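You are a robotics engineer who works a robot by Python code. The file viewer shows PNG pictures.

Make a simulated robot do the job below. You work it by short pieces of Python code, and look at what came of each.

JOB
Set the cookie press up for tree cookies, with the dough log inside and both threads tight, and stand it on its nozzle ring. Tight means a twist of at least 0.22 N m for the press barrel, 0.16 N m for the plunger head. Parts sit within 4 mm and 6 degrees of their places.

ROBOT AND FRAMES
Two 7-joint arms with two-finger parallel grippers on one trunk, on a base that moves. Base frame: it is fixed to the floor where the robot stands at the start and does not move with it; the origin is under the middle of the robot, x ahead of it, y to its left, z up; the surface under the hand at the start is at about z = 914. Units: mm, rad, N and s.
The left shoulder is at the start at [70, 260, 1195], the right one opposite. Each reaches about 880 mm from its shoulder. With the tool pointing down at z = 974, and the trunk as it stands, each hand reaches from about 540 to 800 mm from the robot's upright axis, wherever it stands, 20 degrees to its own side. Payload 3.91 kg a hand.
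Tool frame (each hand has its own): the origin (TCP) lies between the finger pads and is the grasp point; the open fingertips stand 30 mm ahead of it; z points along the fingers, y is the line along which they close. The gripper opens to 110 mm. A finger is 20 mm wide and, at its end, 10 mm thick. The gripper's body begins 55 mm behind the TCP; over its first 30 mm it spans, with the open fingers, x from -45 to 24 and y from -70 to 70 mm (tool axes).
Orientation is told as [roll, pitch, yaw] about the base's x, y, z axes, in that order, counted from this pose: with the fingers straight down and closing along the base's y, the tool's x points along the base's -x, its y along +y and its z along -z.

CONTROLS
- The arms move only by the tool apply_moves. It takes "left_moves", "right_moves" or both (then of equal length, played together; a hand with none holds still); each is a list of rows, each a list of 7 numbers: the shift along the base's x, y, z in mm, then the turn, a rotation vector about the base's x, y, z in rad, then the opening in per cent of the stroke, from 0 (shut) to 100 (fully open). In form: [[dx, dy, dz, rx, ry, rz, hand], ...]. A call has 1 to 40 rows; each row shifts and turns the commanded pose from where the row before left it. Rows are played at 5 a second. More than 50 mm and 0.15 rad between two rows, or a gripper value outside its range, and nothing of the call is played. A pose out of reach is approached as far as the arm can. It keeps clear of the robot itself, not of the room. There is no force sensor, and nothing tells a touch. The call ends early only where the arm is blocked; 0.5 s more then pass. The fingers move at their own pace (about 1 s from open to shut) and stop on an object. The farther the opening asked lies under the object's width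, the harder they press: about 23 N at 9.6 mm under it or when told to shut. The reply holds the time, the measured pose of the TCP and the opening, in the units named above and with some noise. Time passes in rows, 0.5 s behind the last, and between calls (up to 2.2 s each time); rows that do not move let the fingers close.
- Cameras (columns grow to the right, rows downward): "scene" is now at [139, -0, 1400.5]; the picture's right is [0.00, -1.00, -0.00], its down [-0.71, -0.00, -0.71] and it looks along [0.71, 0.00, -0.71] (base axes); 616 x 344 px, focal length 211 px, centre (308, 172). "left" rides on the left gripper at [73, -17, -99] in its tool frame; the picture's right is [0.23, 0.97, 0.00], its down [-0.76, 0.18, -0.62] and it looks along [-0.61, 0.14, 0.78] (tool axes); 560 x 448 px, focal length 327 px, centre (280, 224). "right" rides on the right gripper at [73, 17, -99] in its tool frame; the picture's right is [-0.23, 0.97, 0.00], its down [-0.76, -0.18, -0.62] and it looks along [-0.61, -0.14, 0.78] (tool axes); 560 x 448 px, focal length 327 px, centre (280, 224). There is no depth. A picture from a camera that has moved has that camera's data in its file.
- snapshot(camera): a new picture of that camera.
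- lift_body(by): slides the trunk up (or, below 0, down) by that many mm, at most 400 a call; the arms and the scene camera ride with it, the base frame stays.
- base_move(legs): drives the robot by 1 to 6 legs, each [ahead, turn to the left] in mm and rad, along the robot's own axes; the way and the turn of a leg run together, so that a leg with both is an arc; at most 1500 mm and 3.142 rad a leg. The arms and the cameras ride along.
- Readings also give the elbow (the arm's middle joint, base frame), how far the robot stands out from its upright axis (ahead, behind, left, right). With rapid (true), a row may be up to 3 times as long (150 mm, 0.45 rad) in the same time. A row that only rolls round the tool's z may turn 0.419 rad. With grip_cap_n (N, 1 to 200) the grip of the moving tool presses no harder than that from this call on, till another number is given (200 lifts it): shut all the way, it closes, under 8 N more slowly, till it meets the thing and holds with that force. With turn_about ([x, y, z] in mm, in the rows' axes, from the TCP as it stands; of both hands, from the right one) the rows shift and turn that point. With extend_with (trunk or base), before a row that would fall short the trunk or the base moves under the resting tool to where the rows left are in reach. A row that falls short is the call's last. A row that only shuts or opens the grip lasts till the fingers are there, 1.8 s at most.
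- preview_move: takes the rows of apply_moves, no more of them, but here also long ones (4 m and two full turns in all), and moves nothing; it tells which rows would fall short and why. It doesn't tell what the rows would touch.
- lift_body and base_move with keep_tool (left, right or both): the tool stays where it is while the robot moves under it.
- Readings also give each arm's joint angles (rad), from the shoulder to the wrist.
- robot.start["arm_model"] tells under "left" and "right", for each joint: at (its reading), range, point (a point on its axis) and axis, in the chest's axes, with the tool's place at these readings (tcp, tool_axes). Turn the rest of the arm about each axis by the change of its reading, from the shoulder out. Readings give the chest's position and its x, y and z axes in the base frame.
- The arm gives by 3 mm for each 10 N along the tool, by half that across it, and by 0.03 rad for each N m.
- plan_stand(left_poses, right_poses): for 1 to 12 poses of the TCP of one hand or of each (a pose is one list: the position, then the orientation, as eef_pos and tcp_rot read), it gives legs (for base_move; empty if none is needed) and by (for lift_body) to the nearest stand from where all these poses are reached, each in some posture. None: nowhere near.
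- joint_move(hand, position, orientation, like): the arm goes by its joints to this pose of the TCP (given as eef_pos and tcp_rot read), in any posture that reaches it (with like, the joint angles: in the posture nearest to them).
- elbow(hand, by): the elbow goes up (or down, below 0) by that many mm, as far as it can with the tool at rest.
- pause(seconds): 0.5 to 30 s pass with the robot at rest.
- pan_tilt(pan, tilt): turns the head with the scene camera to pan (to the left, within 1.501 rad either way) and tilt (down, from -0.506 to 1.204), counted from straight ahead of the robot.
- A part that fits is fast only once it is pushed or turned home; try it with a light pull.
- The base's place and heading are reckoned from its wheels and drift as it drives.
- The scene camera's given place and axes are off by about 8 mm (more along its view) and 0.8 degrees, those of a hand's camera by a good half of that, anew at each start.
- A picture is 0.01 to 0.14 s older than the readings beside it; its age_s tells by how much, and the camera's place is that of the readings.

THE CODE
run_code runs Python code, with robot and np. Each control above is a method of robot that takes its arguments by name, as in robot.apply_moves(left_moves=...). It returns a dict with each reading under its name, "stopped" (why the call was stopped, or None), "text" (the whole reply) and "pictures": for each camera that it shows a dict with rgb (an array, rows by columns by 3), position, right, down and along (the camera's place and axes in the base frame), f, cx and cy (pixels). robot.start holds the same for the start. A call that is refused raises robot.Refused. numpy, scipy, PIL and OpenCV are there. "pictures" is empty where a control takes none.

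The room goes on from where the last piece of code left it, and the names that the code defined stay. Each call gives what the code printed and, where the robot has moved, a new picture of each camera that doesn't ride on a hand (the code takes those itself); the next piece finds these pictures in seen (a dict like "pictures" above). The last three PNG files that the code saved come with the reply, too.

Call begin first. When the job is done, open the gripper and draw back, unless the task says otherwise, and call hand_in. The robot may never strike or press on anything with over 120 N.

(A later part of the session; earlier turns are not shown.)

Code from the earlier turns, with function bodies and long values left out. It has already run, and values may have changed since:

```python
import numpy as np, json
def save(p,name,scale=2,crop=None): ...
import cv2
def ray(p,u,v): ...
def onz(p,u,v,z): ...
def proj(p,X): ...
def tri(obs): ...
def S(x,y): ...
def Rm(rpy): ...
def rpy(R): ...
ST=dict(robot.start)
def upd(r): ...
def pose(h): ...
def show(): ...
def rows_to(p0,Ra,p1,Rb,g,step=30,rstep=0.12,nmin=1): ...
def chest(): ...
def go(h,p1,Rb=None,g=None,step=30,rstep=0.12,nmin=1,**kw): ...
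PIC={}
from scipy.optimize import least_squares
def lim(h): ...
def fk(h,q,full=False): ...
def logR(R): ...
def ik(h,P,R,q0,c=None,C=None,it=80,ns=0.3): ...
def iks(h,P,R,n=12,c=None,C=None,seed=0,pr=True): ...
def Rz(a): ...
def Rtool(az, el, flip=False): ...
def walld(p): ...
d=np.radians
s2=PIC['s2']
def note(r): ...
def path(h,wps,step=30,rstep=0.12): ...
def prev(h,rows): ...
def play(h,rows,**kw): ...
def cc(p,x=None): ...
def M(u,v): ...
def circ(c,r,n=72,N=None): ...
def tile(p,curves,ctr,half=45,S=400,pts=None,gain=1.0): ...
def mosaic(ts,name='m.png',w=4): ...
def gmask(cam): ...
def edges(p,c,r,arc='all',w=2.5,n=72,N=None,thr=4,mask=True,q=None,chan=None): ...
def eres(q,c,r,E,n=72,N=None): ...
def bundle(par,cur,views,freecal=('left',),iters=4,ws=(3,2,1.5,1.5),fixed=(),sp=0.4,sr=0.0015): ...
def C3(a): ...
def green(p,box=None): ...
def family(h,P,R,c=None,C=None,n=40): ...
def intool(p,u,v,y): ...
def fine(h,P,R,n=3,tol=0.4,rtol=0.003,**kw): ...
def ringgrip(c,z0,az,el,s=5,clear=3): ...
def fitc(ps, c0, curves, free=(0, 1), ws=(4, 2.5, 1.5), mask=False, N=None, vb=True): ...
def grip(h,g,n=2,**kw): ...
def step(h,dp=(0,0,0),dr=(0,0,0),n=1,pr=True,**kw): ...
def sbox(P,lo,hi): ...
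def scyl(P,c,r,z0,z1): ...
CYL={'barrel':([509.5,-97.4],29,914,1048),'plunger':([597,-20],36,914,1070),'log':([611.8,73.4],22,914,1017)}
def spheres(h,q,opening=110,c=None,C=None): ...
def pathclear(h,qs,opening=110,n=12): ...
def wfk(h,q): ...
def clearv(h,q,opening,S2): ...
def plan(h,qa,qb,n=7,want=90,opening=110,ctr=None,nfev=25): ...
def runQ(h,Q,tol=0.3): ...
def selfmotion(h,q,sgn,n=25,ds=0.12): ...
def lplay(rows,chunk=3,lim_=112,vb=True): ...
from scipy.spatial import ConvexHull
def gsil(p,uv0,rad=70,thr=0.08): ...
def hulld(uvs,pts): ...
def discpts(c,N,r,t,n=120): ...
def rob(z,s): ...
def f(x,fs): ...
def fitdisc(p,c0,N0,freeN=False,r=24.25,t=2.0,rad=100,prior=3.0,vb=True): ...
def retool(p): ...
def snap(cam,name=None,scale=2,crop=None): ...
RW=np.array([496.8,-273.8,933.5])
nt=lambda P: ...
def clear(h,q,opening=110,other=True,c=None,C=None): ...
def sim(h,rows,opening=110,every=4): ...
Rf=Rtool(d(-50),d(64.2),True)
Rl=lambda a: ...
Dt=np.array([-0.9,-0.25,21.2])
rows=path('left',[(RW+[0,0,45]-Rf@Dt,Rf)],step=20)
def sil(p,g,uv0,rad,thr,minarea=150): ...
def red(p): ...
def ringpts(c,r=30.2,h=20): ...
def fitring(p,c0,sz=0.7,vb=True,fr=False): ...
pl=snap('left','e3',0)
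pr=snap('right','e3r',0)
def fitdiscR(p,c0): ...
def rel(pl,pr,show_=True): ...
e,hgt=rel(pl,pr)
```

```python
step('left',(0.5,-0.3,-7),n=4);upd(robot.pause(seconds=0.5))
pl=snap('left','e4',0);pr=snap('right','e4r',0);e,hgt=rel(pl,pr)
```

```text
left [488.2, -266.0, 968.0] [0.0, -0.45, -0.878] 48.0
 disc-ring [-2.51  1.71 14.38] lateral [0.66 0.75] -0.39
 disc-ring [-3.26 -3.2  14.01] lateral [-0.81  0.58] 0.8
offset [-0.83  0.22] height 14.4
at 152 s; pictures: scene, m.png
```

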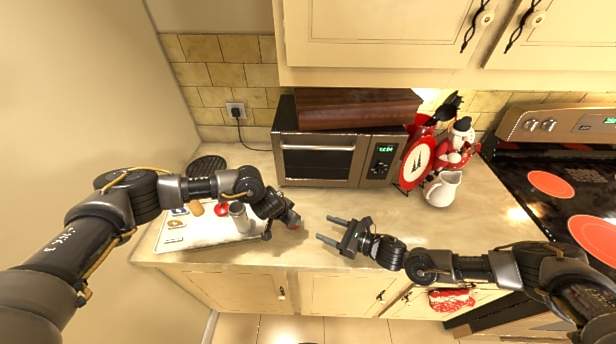

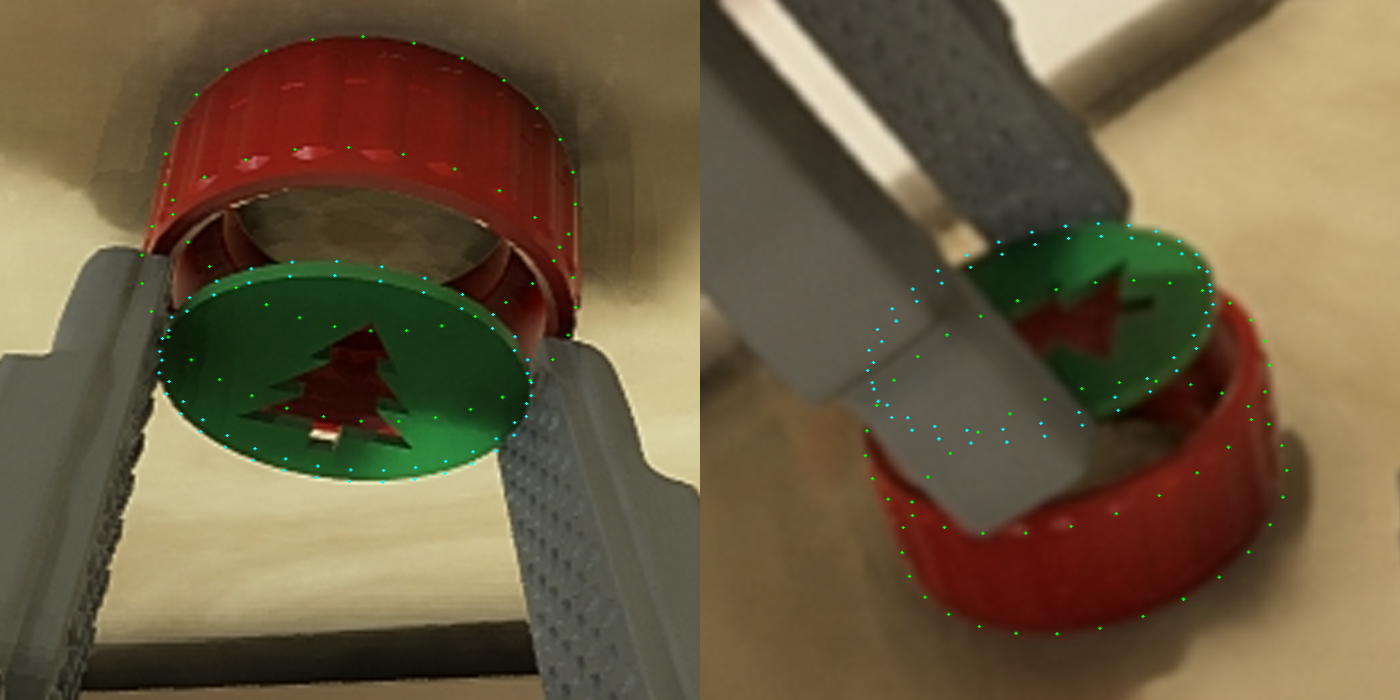

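```python
step('left',(0.6,-0.1,-1.5),n=2);upd(robot.pause(seconds=0.5))
pl=snap('left','e5',0);pr=snap('right','e5r',0);e,hgt=rel(pl,pr)
for i in range(4): upd(robot.pause(seconds=0.5));print(ST['left_eef_pos'],ST['left_tcp_rot'],ST['chest position'])
```

```text
left [488.2, -266.0, 967.8] [0.0, -0.45, -0.878] 48.0
 disc-ring [-2.5   1.7  14.24] lateral [0.66 0.75] -0.39
 disc-ring [-2.58 -3.72 13.84] lateral [-0.81  0.58] -0.05
offset [-0.19 -0.36] height 14.2
[488.3, -266.1, 967.8] [0.0, -0.45, -0.878] [-64.5, -213.3, 1396.1]
[488.3, -266.1, 967.8] [0.0, -0.45, -0.878] [-64.5, -213.3, 1396.1]
[488.3, -266.1, 967.8] [0.0, -0.45, -0.878] [-64.5, -213.3, 1396.1]
[488.3, -266.1, 967.8] [0.0, -0.45, -0.878] [-64.5, -213.3, 1396.1]
at 155 s; pictures: scene, m.png
```

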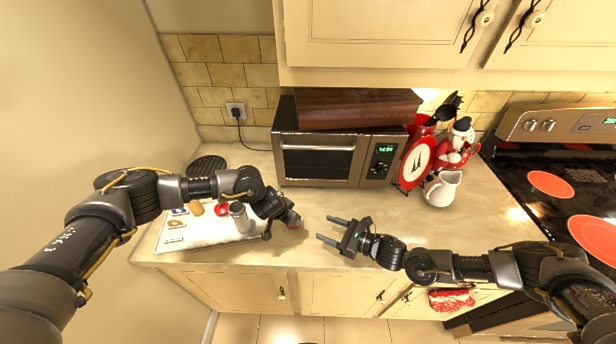

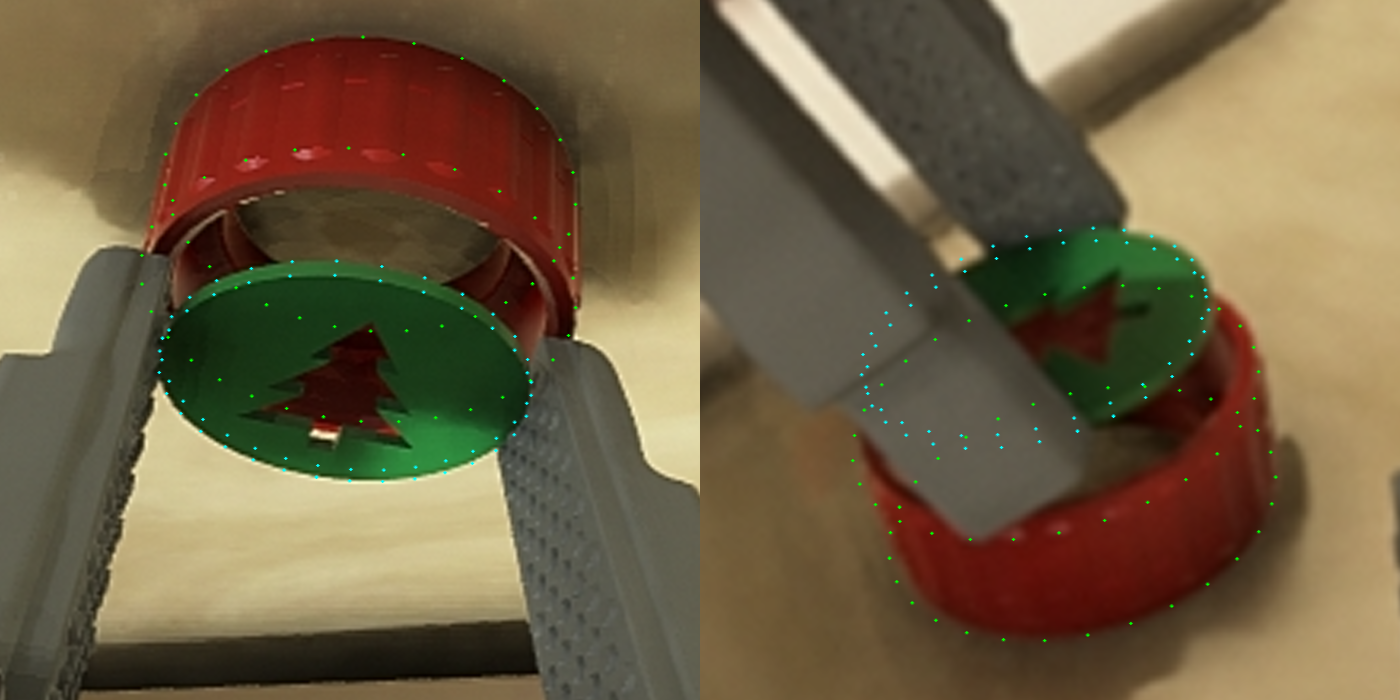

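```python
def fitring(p,c0,sz=0.7,vb=True,fr=True):
    q=cc(p);c0=np.array(c0,float);uv=proj(q,c0-[0,0,10])[0];rad=1.25*np.linalg.norm(proj(q,ringpts(c0))-uv,axis=1).max();S_=sil(p,red(p),uv,rad,0.03);x=np.zeros(4)
    for fs in(2,1,0.5): x=least_squares(lambda x:np.concatenate([rob(hulld(proj(q,ringpts(c0+x[:3],30.2+x[3])),S_),fs),[x[0]/10,x[1]/10,x[2]/sz,x[3]/(2 if fr else .1)]]),x).x
    if vb: print('ring',(c0+x[:3]).round(2),'dr',x[3].round(2))
    return c0+x[:3]
for n in('e3','e4','e5'): fitring(PIC[n],RW);fitring(PIC[n+'r'],RW);rel(PIC[n],PIC[n+'r'],False)
step('left',(0,0,5),n=3);upd(robot.pause(seconds=0.5))
pl=snap('left','e6',0);pr=snap('right','e6r',0);e,hgt=rel(pl,pr)
```

```text
ring [ 497.84 -273.9   933.44] dr 0.44
ring [ 496.19 -274.36  933.58] dr -0.31
 disc-ring [-3.24  2.6  19.27] lateral [0.66 0.75] -0.21
 disc-ring [-2.64 -2.62 18.89] lateral [-0.82  0.58] 0.64
offset [-0.61  0.26] height 19.3
ring [ 497.42 -274.82  933.42] dr 0.1
ring [ 494.59 -275.62  933.54] dr -0.53
 disc-ring [-2.43  1.46 14.1 ] lateral [0.66 0.75] -0.52
 disc-ring [-2.18 -2.55 13.92] lateral [-0.82  0.58] 0.31
offset [-0.53 -0.22] height 14.1
ring [ 497.42 -274.82  933.41] dr 0.08
ring [ 493.64 -275.9   933.52] dr -0.73
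 disc-ring [-2.4   1.43 13.97] lateral [0.66 0.75] -0.52
 disc-ring [-2.35 -2.3  13.76] lateral [-0.81  0.58] 0.57
offset [-0.74 -0.05] height 14.0
left [491.0, -266.7, 967.8] [-0.003, -0.448, -0.878] 48.0
 disc-ring [-1.49  1.4  15.71] lateral [0.67 0.74] 0.05
 disc-ring [-0.88 -3.32 15.23] lateral [-0.82  0.58] -1.2
offset [ 0.93 -0.77] height 15.7
at 156 s; pictures: scene, m.png
```

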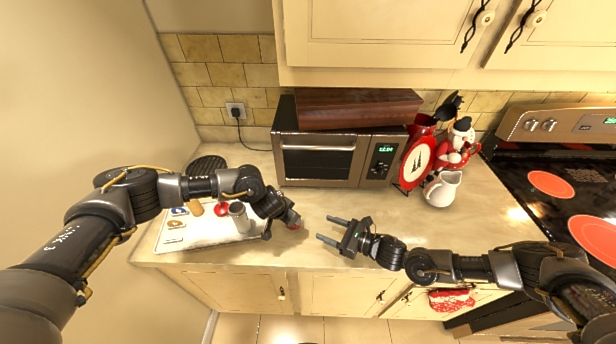

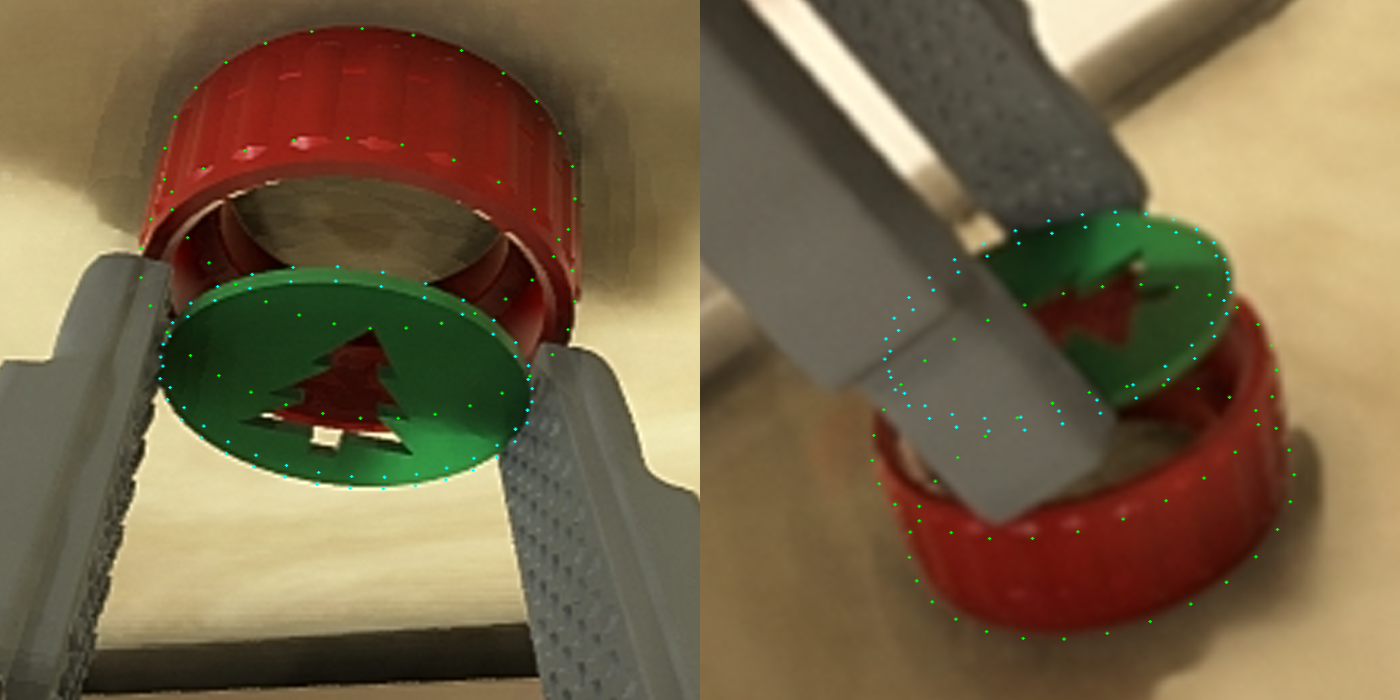

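```python
def fitring(p,c0,sz=0.7,vb=True,fr=True,thr=0.15):
    q=cc(p);c0=np.array(c0,float);uv=proj(q,c0-[0,0,10])[0];rad=1.25*np.linalg.norm(proj(q,ringpts(c0))-uv,axis=1).max();S_=sil(p,red(p),uv,rad,thr);x=np.zeros(4)
    for fs in(3,1.5,0.7): x=least_squares(lambda x:np.concatenate([rob(hulld(proj(q,ringpts(c0+x[:3],30.2+x[3])),S_),fs),[x[0]/10,x[1]/10,x[2]/sz,x[3]/(2 if fr else .1)]]),x).x
    if vb: print('ring',(c0+x[:3]).round(2),'dr',x[3].round(2))
    return c0+x[:3]
for n in('e5','e6'): fitring(PIC[n],RW);fitring(PIC[n+'r'],RW);rel(PIC[n],PIC[n+'r'],False)
step('left',(-0.7,0.55,-0.3),n=2);upd(robot.pause(seconds=0.5))
pl=snap('left','e7',0);pr=snap('right','e7r',0);e,hgt=rel(pl,pr)
```

```text
ring [ 496.96 -274.55  933.5 ] dr -0.51
ring [ 493.77 -275.84  933.54] dr -1.21
 disc-ring [-1.94  1.15 13.88] lateral [0.66 0.75] -0.43
 disc-ring [-2.4  -2.27 13.66] lateral [-0.81  0.58] 0.63
offset [-0.72  0.07] height 13.9
ring [ 496.94 -274.46  933.48] dr -0.04
ring [ 496.45 -275.19  933.61] dr -0.93
 disc-ring [-1.26  1.28 15.7 ] lateral [0.67 0.74] 0.11
 disc-ring [-1.   -3.44 15.19] lateral [-0.82  0.58] -1.17
offset [ 0.94 -0.69] height 15.7
left [490.0, -265.6, 968.2] [-0.001, -0.448, -0.878] 48.0
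 disc-ring [-2.47  2.9  15.32] lateral [0.67 0.74] 0.5
 disc-ring [-2.61 -3.02 14.83] lateral [-0.82  0.58] 0.38
offset [0.   0.66] height 15.3
at 157 s; pictures: scene, m.png
```

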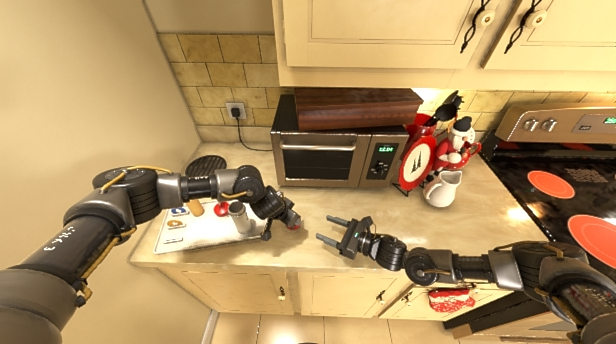

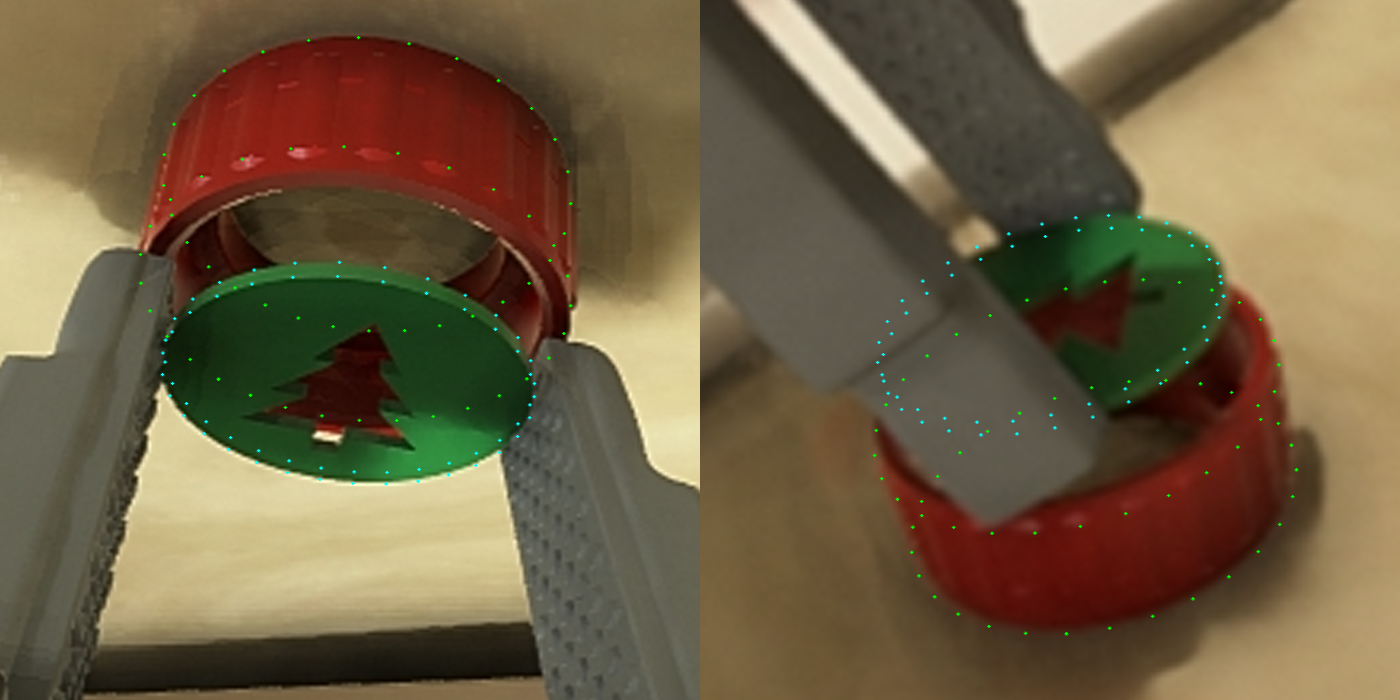

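```python
grip('left',51,3)
pl=snap('left','e8',0);pr=snap('right','e8r',0)
step('left',(0,0,40),n=3);pl2=snap('left','e9',0);pr2=snap('right','e9r',0)
mosaic([tile(pl,[],RW,110,600),tile(pr,[],RW,65,600),tile(pl2,[],RW,90,600),tile(pr2,[],RW,65,600)],w=2)
```

```text
left opening 56.4 [490.1, -265.8, 968.1]
left [488.3, -264.6, 1009.5] [-0.001, -0.448, -0.878] 56.4
at 159 s; pictures: scene, m.png
```

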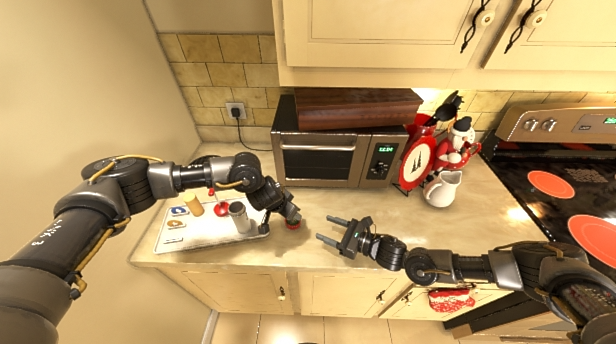

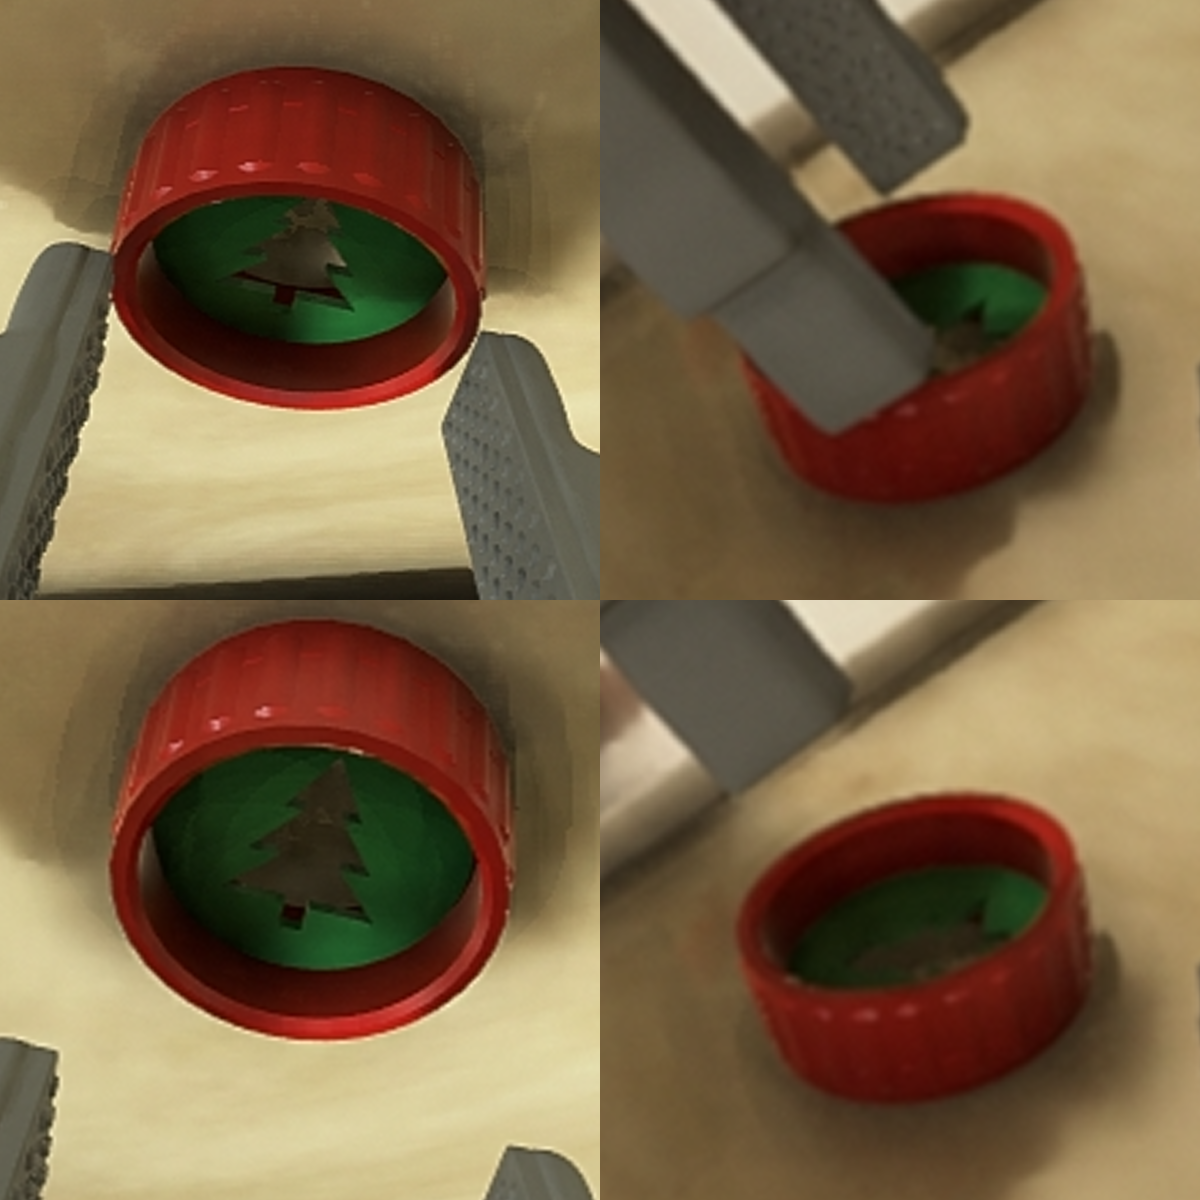

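```python
rows=path('left',[([495,-268,1060],Rf,100),([497,-274,1075],Rm([0,0,-0.9]))],step=20,rstep=0.1);sim('left',rows,110,8);lplay(rows,chunk=6,vb=False)
upd(robot.pause(seconds=0.5));f1=snap('left','f1',0);r1=fitring(f1,RW)
rows=path('left',[([497,-274,1075],Rm([0,0,-3.0]))],step=20,rstep=0.14);sim('left',rows,110,8);lplay(rows,chunk=20,vb=False)
upd(robot.pause(seconds=0.5));f2=snap('left','f2',0);r2=fitring(f2,RW)
B=C3('b')
def bcurves(B): return [circ(B,25.4,60),circ(B-[0,0,15],25.4,60),circ(B-[0,0,15],28,60),circ(B-[0,0,19],28,60),circ(B-[0,0,130],25,60)]
mosaic([tile(f1,[circ(r1,25.6,40),circ(r1-[0,0,12.5],24.25,40)],r1,60,600,gain=1.4),tile(f2,[circ(r2,25.6,40),circ(r2-[0,0,12.5],24.25,40)],r2,60,600,gain=1.4),tile(PIC['c2'],bcurves(B),B-[0,0,15],60,600,gain=1.3),tile(PIC['c2'],bcurves(B),B-[0,0,120],50,600,gain=1.3),tile(PIC['b1'],bcurves(B),B-[0,0,15],55,600,gain=1.3),tile(PIC['c5'],bcurves(B),B-[0,0,120],60,600,gain=1.3)],w=3)
```

```text
7 [ 497. -274. 1075.] [ 1.57  0.07 -1.79  1.3  -1.36  0.06  2.11] 0.0 0.11
{'wall': (132, 'elbow'), 'counter': (83, 'finger'), 'oven': (59, 'body'), 'cab': (83, 'wrist'), 'decor': (418, 'body'), 'barrel': (66, 'body'), 'plunger': (149, 'body'), 'log': (245, 'elbow'), 'arm': (54, 'finger')}
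ring [ 496.59 -272.92  933.52] dr -0.22
7 [ 498. -274. 1074.] [ 1.75  0.01 -2.13  1.39 -1.04  0.27  1.23] 0.0 0.41
15 [ 497. -274. 1075.] [ 1.81 -0.02 -2.27  1.43 -0.9   0.33  0.26] 0.0 0.3
{'wall': (246, 'elbow'), 'counter': (128, 'finger'), 'oven': (37, 'cam'), 'cab': (89, 'wrist'), 'decor': (416, 'body'), 'barrel': (79, 'finger'), 'plunger': (166, 'cam'), 'log': (282, 'finger'), 'arm': (75, 'finger')}
ring [ 495.55 -273.67  933.43] dr -0.4
at 167 s; pictures: scene, m.png
```

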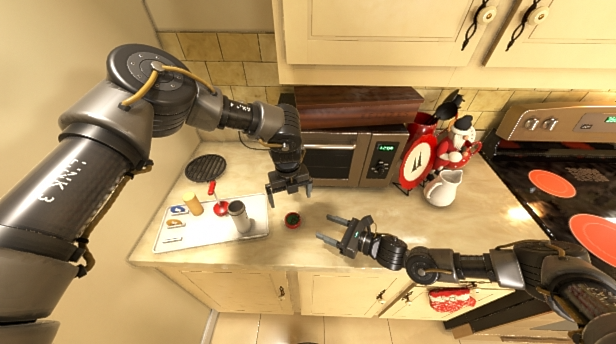

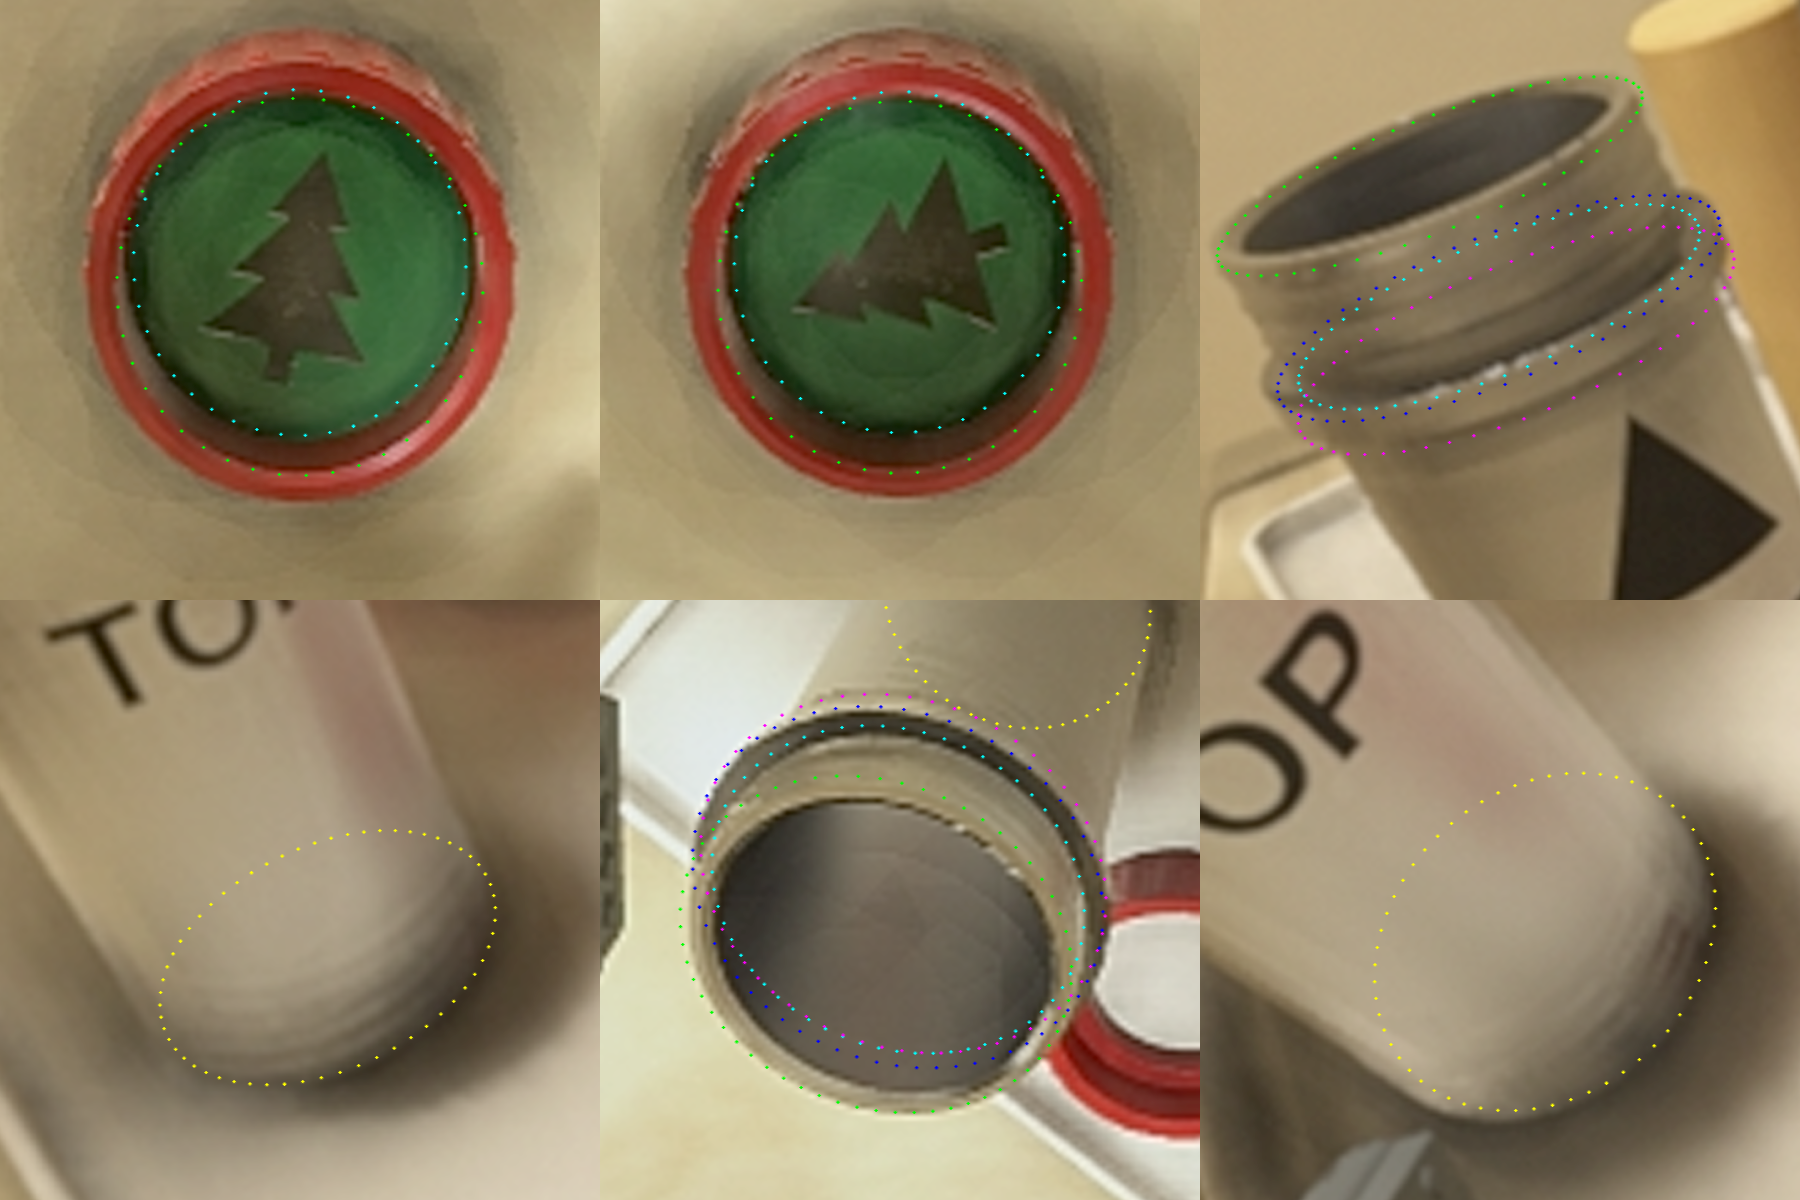

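```python
X,e=tri([(cc(PIC['d1']),832/2,208/2),(s2,893/2.5,300/2.5)]);print('handle',nt(X),e)
Rb=Rm([0,0,-0.65])
rows=path('left',[([495,-260,1130],Rm([0,0,-2.0]),66),([B[0],B[1],1125],Rb),([B[0],B[1],1092],Rb)],step=20,rstep=0.12);sim('left',rows,72,8);lplay(rows,chunk=8)
upd(robot.pause(seconds=0.5));p=snap('left','g1')
BT=[(0,22.25,'all'),(0,25.5,'far')]
cb=fitc(p,B,BT,free=(0,1,2));P,R=p['tcp'];print(R.T@(cb-P));cb=fitc(p,B,BT);print(R.T@(cb-P))
```

```text
handle [ 675. -340. 1172.] [0.43278963444087737, 0.43278963444061697]
7 [ 495. -261. 1124.] [ 1.82  0.08 -2.05  1.47 -1.14  0.29  1.06] 0.0 0.33
15 [ 503. -165. 1127.] [ 1.83  0.33 -2.03  1.66 -1.18  0.21  1.88] 0.0 0.29
22 [ 510.  -97. 1092.] [ 1.79  0.48 -2.09  1.72 -1.13  0.13  2.34] 0.0 0.33
{'wall': (85, 'elbow'), 'counter': (134, 'finger'), 'oven': (44, 'cam'), 'cab': (85, 'wrist'), 'decor': (419, 'body'), 'barrel': (16, 'finger'), 'plunger': (30, 'finger'), 'log': (135, 'finger'), 'arm': (107, 'finger')}
[495.2, -261.1, 1124.8] [1.808, 0.084, -2.019, 1.471, -1.164, 0.276, 1.061] [423.5, -45.2, 1467.6] 318
[502.7, -166.1, 1127.2] [1.815, 0.335, -1.984, 1.662, -1.215, 0.197, 1.881] [432.7, 47.1, 1464.4] 226
[509.3, -98.8, 1092.8] [1.772, 0.489, -2.04, 1.719, -1.175, 0.119, 2.34] [424.3, 105.8, 1448.3] 171
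fit [ 510.2   -98.09 1047.19] n 105 med 0.13
[-0.614 -0.285 45.392]
fit [ 510.09  -98.05 1047.42] n 105 med 0.15
[-0.5   -0.314 45.163]
at 173 s; pictures: scene, g1.png
```

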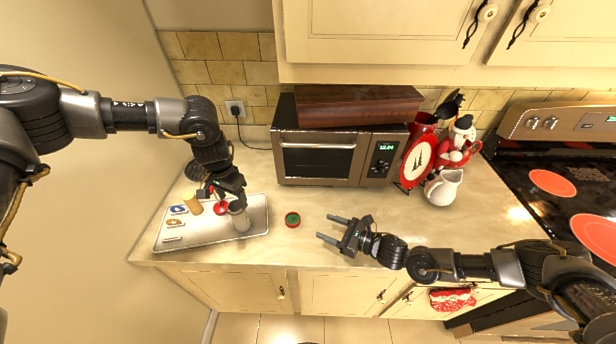

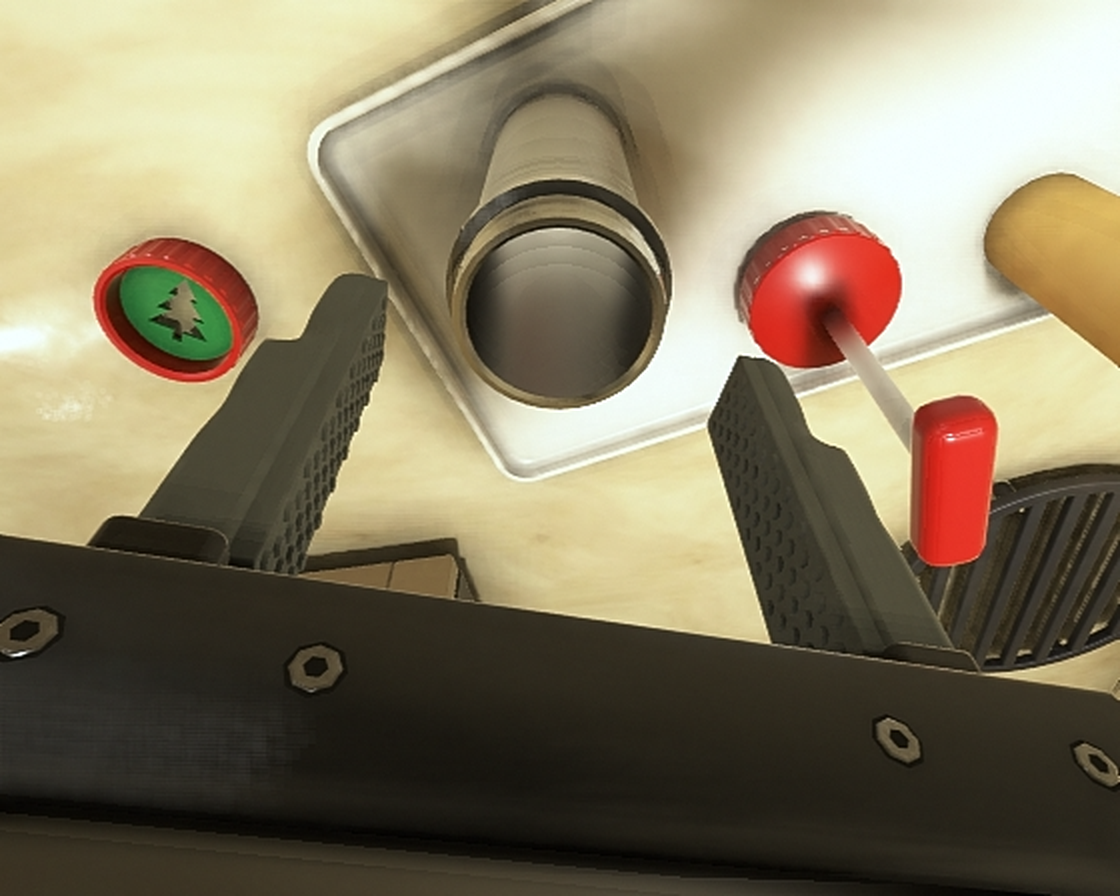

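```python
def clear(h,q,opening=110,other=True,c=None,C=None):
    S,N=spheres(h,q,opening,c,C);P=S[:,:3];r=S[:,3]
    D={'wall':walld(P),'counter':sbox(P,[378,-2000,0],[1100,400,914]),'oven':np.minimum(sbox(P,[700,-640,914],[1100,-60,1300]),sbox(P,[660,-360,1140],[1100,-80,1200])),'cab':sbox(P,[690,-2000,1330],[1100,-60,2200]),'decor':sbox(P,[600,-900,914],[1100,-640,1250])}
    for k,v in CYL.items(): D[k]=scyl(P,*v)
    if other:
        o='right' if h=='left' else 'left';S2,_=spheres(o,ST[o+'_joint angles'],ST[o+'_opening'])
        D['arm']=(np.linalg.norm(P[:,None]-S2[None,:,:3],axis=2)-S2[None,:,3]).min(1)
    return {k:(int((v-r).min()),N[int(np.argmin(v-r))]) for k,v in D.items()}
RW=np.array([496.3,-273.5,933.5]);AZ=d(52);hdA=np.array([np.cos(AZ),np.sin(AZ),0])
Pg,Rr=ringgrip(RW,914,AZ,d(27),s=4,clear=4)
rows=path('right',[(Pg-hdA*50+[0,0,25],Rr,70),(Pg+[0,0,6],Rr)],step=15);sim('right',rows,77);play('right',rows)
upd(robot.pause(seconds=0.5));p=snap('right','h1');c=fitring(p,RW);P,R=p['tcp'];print(R.T@(c-P),'want',Rr.T@(RW-Pg))
```

```text
3 [ 437. -346.  974.] [ 0.95  0.58 -1.82  1.68  0.2  -0.13 -2.14] 0.0 0.75
7 [ 470. -308.  956.] [ 0.99  0.43 -1.81  1.54  0.07 -0.16 -2.06] 0.0 0.76
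9 [ 485. -288.  947.] [ 0.98  0.36 -1.8   1.44  0.06 -0.14 -2.05] 0.0 0.76
{'wall': (494, 'finger'), 'counter': (13, 'finger'), 'oven': (101, 'finger'), 'cab': (264, 'elbow'), 'decor': (148, 'elbow'), 'barrel': (116, 'finger'), 'plunger': (217, 'finger'), 'log': (320, 'finger'), 'arm': (158, 'finger')}
ring [ 496.34 -273.32  934.15] dr 0.34
[-2.394  0.973 22.874] want [ 1.995  0.    19.399]
at 176 s; pictures: scene, h1.png
```

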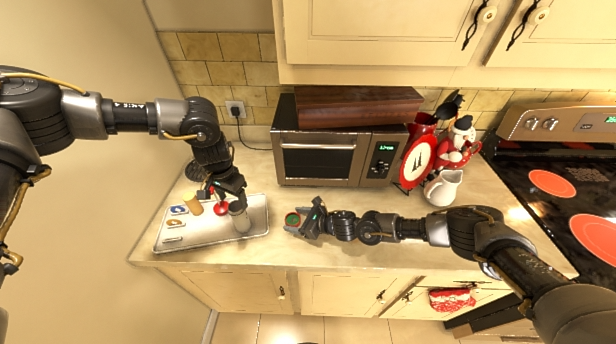

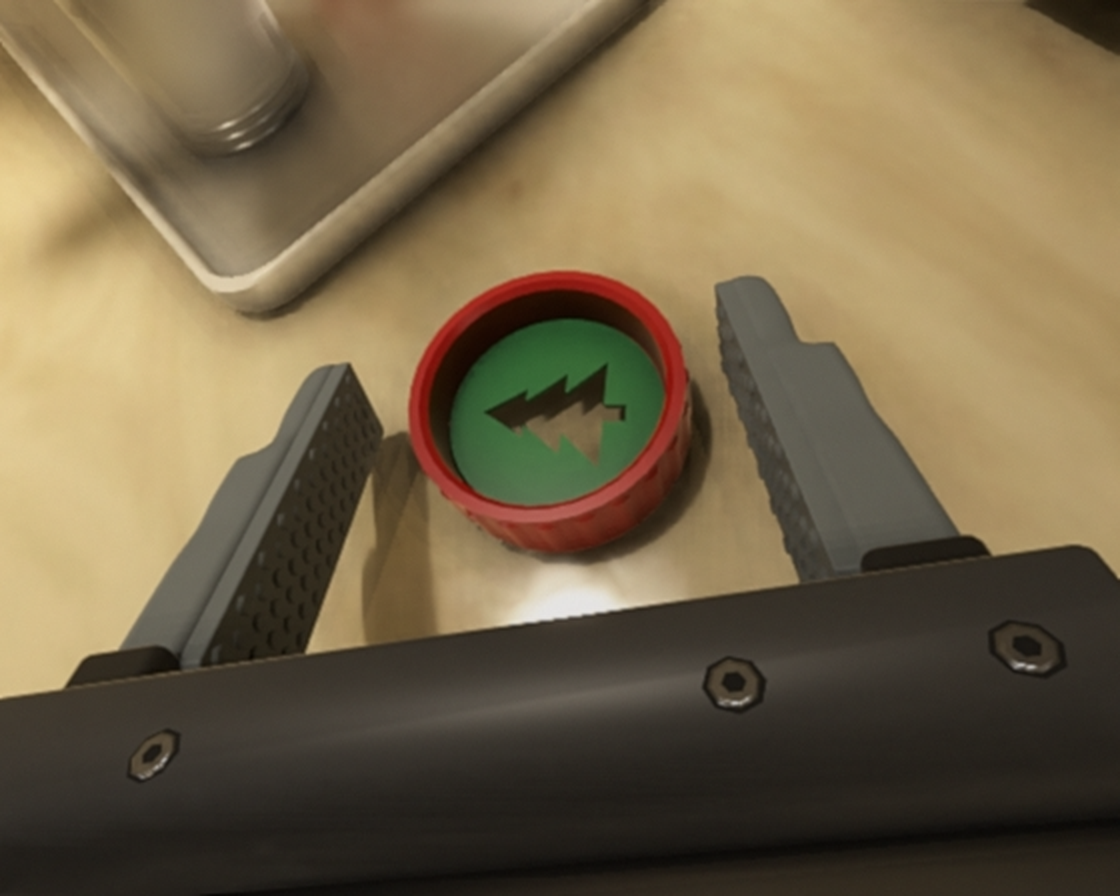

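```python
step('right',np.array([0,0,-6.])+R[:,1]*0.6,n=3);grip('right',0,2,grip_cap_n=15)
p=snap('right','h2',0);c=fitring(p,RW);P,R=p['tcp'];RT=R.T@(c-P);print('ring in tool',RT)
step('right',(0,0,6),n=2);step('right',(-44,11,0),n=6);step('right',(0,0,-4),n=2);step('right',(0,0,-2.5),n=2)
grip('right',66,2);upd(robot.pause(seconds=0.5))
RW=RW+[-44,11,0];p=snap('right','h3');c=fitring(p,RW);P,R=p['tcp'];print('ring in tool',R.T@(c-P));RW=np.array([c[0],c[1],933.5]);print(nt(RW))
```

```text
right [486.1, -288.4, 939.3] [0.001, 1.104, -2.233] 76.2
right opening 57.9 [485.2, -287.9, 940.2]
ring [ 495.78 -273.62  934.24] dr 0.43
ring in tool [ 3.509 -0.445 19.504]
right [487.6, -288.8, 945.2] [0.0, 1.104, -2.235] 57.9
right [442.7, -278.2, 947.7] [0.001, 1.103, -2.233] 57.9
right [443.5, -278.4, 941.5] [0.001, 1.103, -2.233] 57.9
right [442.9, -276.9, 939.5] [0.002, 1.106, -2.235] 57.9
right opening 72.9 [442.7, -277.8, 940.4]
ring [ 453.41 -263.42  934.32] dr 0.12
ring in tool [ 4.198  0.123 18.768]
[ 503. -147.  934.]
at 184 s; pictures: scene, h3.png
```

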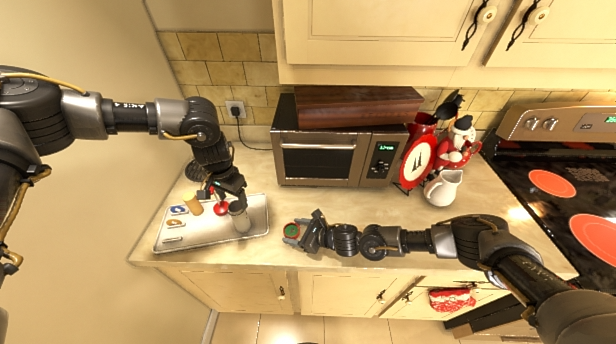

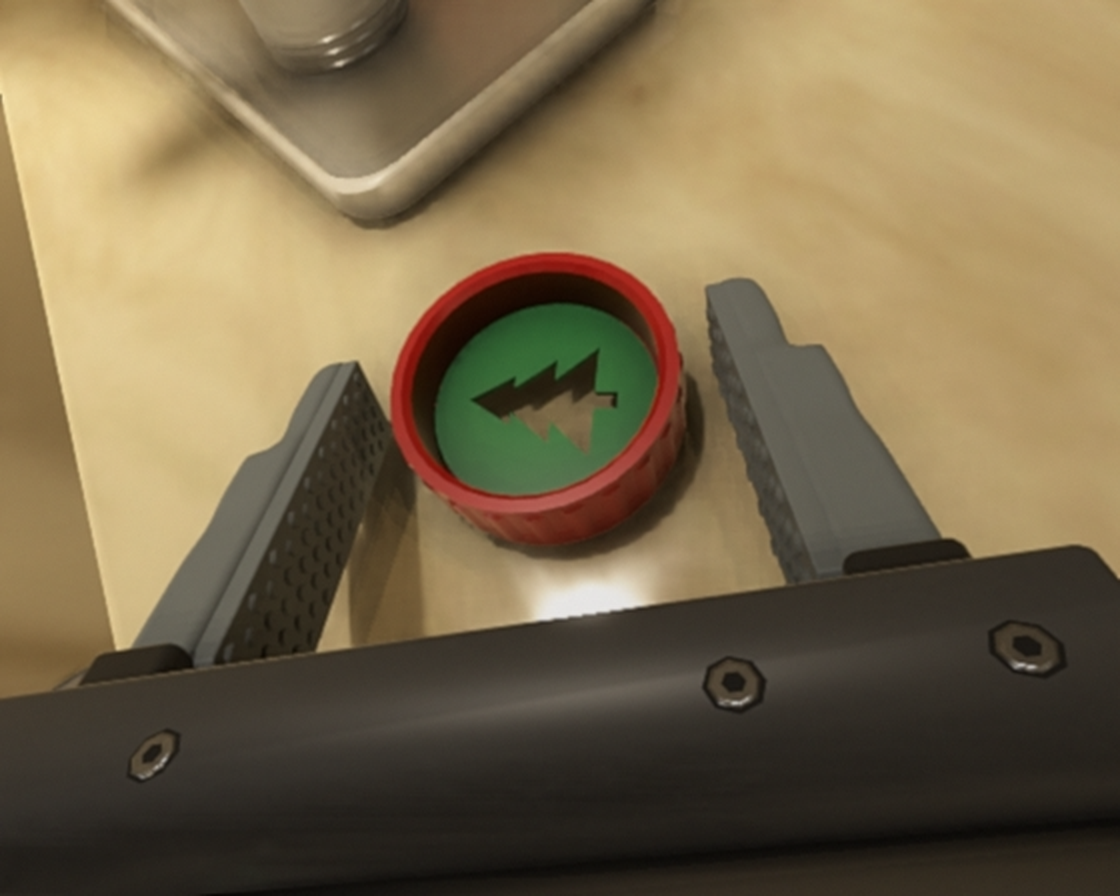

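```python
p=snap('left','g1b',0);cb=fitc(p,B,BT,free=(0,1,2));P,R=p['tcp'];e=R.T@(cb-P)-np.array([0,0,17.5]);print(e)
step('left',R@e,n=5);upd(robot.pause(seconds=0.5))
p=snap('left','g2',0);cb=fitc(p,B,BT,free=(0,1,2));P,R=p['tcp'];e=R.T@(cb-P)-np.array([0,0,17.5]);print(e)
if np.abs(e).max()>0.7:
    step('left',R@e,n=2);upd(robot.pause(seconds=0.5));p=snap('left','g2',0);cb=fitc(p,B,BT,free=(0,1,2));P,R=p['tcp'];e=R.T@(cb-P)-np.array([0,0,17.5]);print(e)
grip('left',50,2);grip('left',0,2,grip_cap_n=20)
p=snap('left','g3');cb=fitc(p,B,BT,free=(0,1,2));P,R=p['tcp'];BTt=R.T@(cb-P);print(BTt,ST['left_tcp_rot'])
```

```text
fit [ 510.2   -98.12 1047.12] n 106 med 0.19
[-0.754 -0.327 27.98 ]
left [510.4, -99.6, 1064.6] [0.002, -0.003, -0.649] 73.6
fit [ 511.1   -98.03 1046.39] n 107 med 0.23
[ 0.684  0.733 -0.509]
left [509.6, -100.3, 1065.0] [0.002, -0.003, -0.649] 73.6
fit [ 508.76  -96.96 1047.57] n 104 med 0.27
[ 0.069  1.014 -0.945]
left opening 55.2 [509.8, -98.1, 1062.8]
left opening 48.1 [510.1, -98.0, 1063.3]
fit [ 509.4   -97.49 1047.41] n 106 med 0.27
[-0.586 -0.09  16.523] [0.0, -0.003, -0.649]
at 189 s; pictures: scene, g3.png
```

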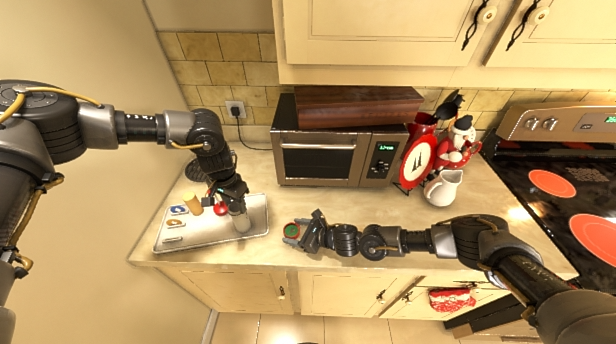

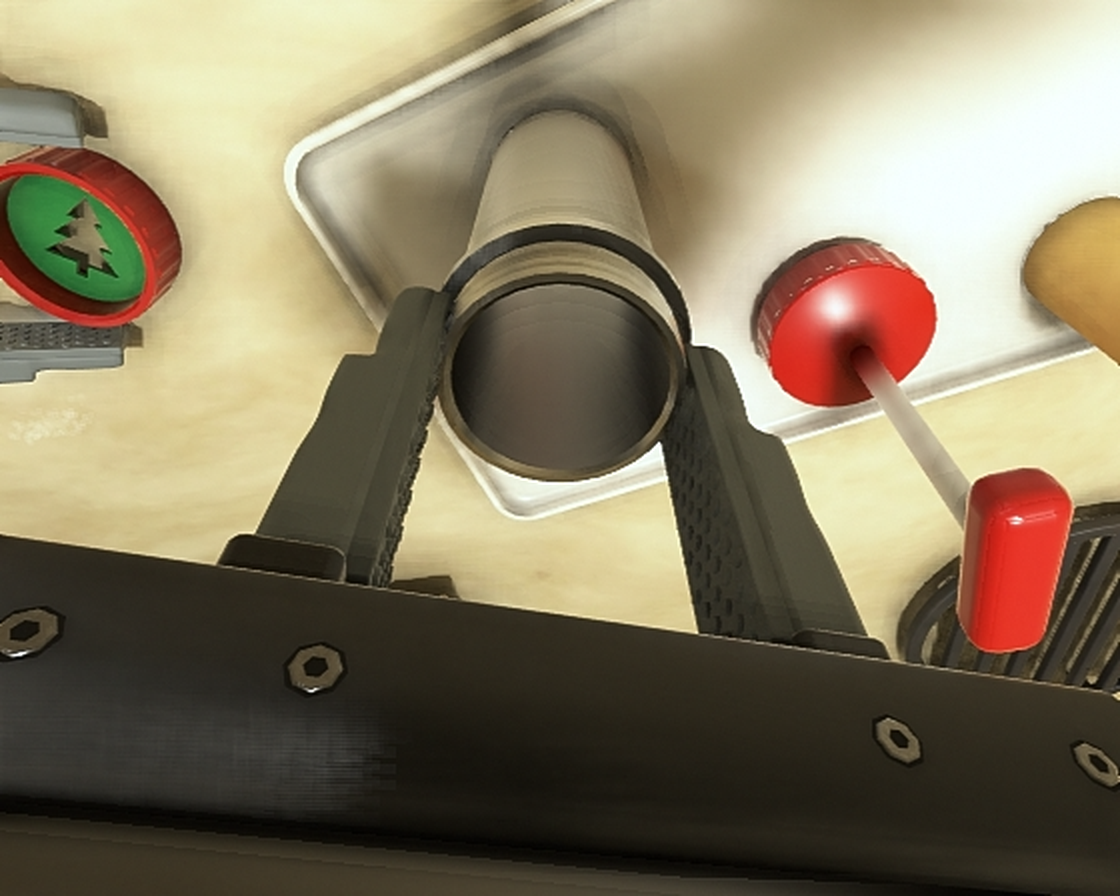

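```python
CYL.pop('barrel')
step('left',(0,0,40),n=5);g4=snap('left','g4',0)
P,R=pose('left');tgt=RW+[0,0,22+130]-Rb@BTt
rows=path('left',[([tgt[0],tgt[1],1103],Rb),(tgt,Rb)],step=15);sim('left',rows,48,6);lplay(rows,chunk=20);upd(robot.pause(seconds=0.5))
pl=snap('left','g5');pr=snap('right','g5r')
```

```text
left [508.8, -97.7, 1106.2] [0.0, -0.003, -0.649] 48.1
5 [ 481. -180. 1105.] [ 1.8   0.29 -2.03  1.72 -1.15  0.16  2.53] 0.0 0.31
11 [ 453. -263. 1103.] [ 1.79  0.09 -2.01  1.63 -1.14  0.19  2.66] 0.0 0.32
12 [ 453. -263. 1102.] [ 1.79  0.09 -2.01  1.63 -1.14  0.19  2.66] 0.0 0.33
{'wall': (94, 'elbow'), 'counter': (157, 'finger'), 'oven': (88, 'body'), 'cab': (120, 'wrist'), 'decor': (423, 'body'), 'plunger': (56, 'finger'), 'log': (165, 'finger'), 'arm': (19, 'finger')}
[454.2, -263.8, 1101.4] [1.724, 0.101, -1.936, 1.6, -1.216, 0.14, 2.623] [429.6, -40.9, 1442.8] 312
at 194 s; pictures: scene, g5.png, g5r.png
```

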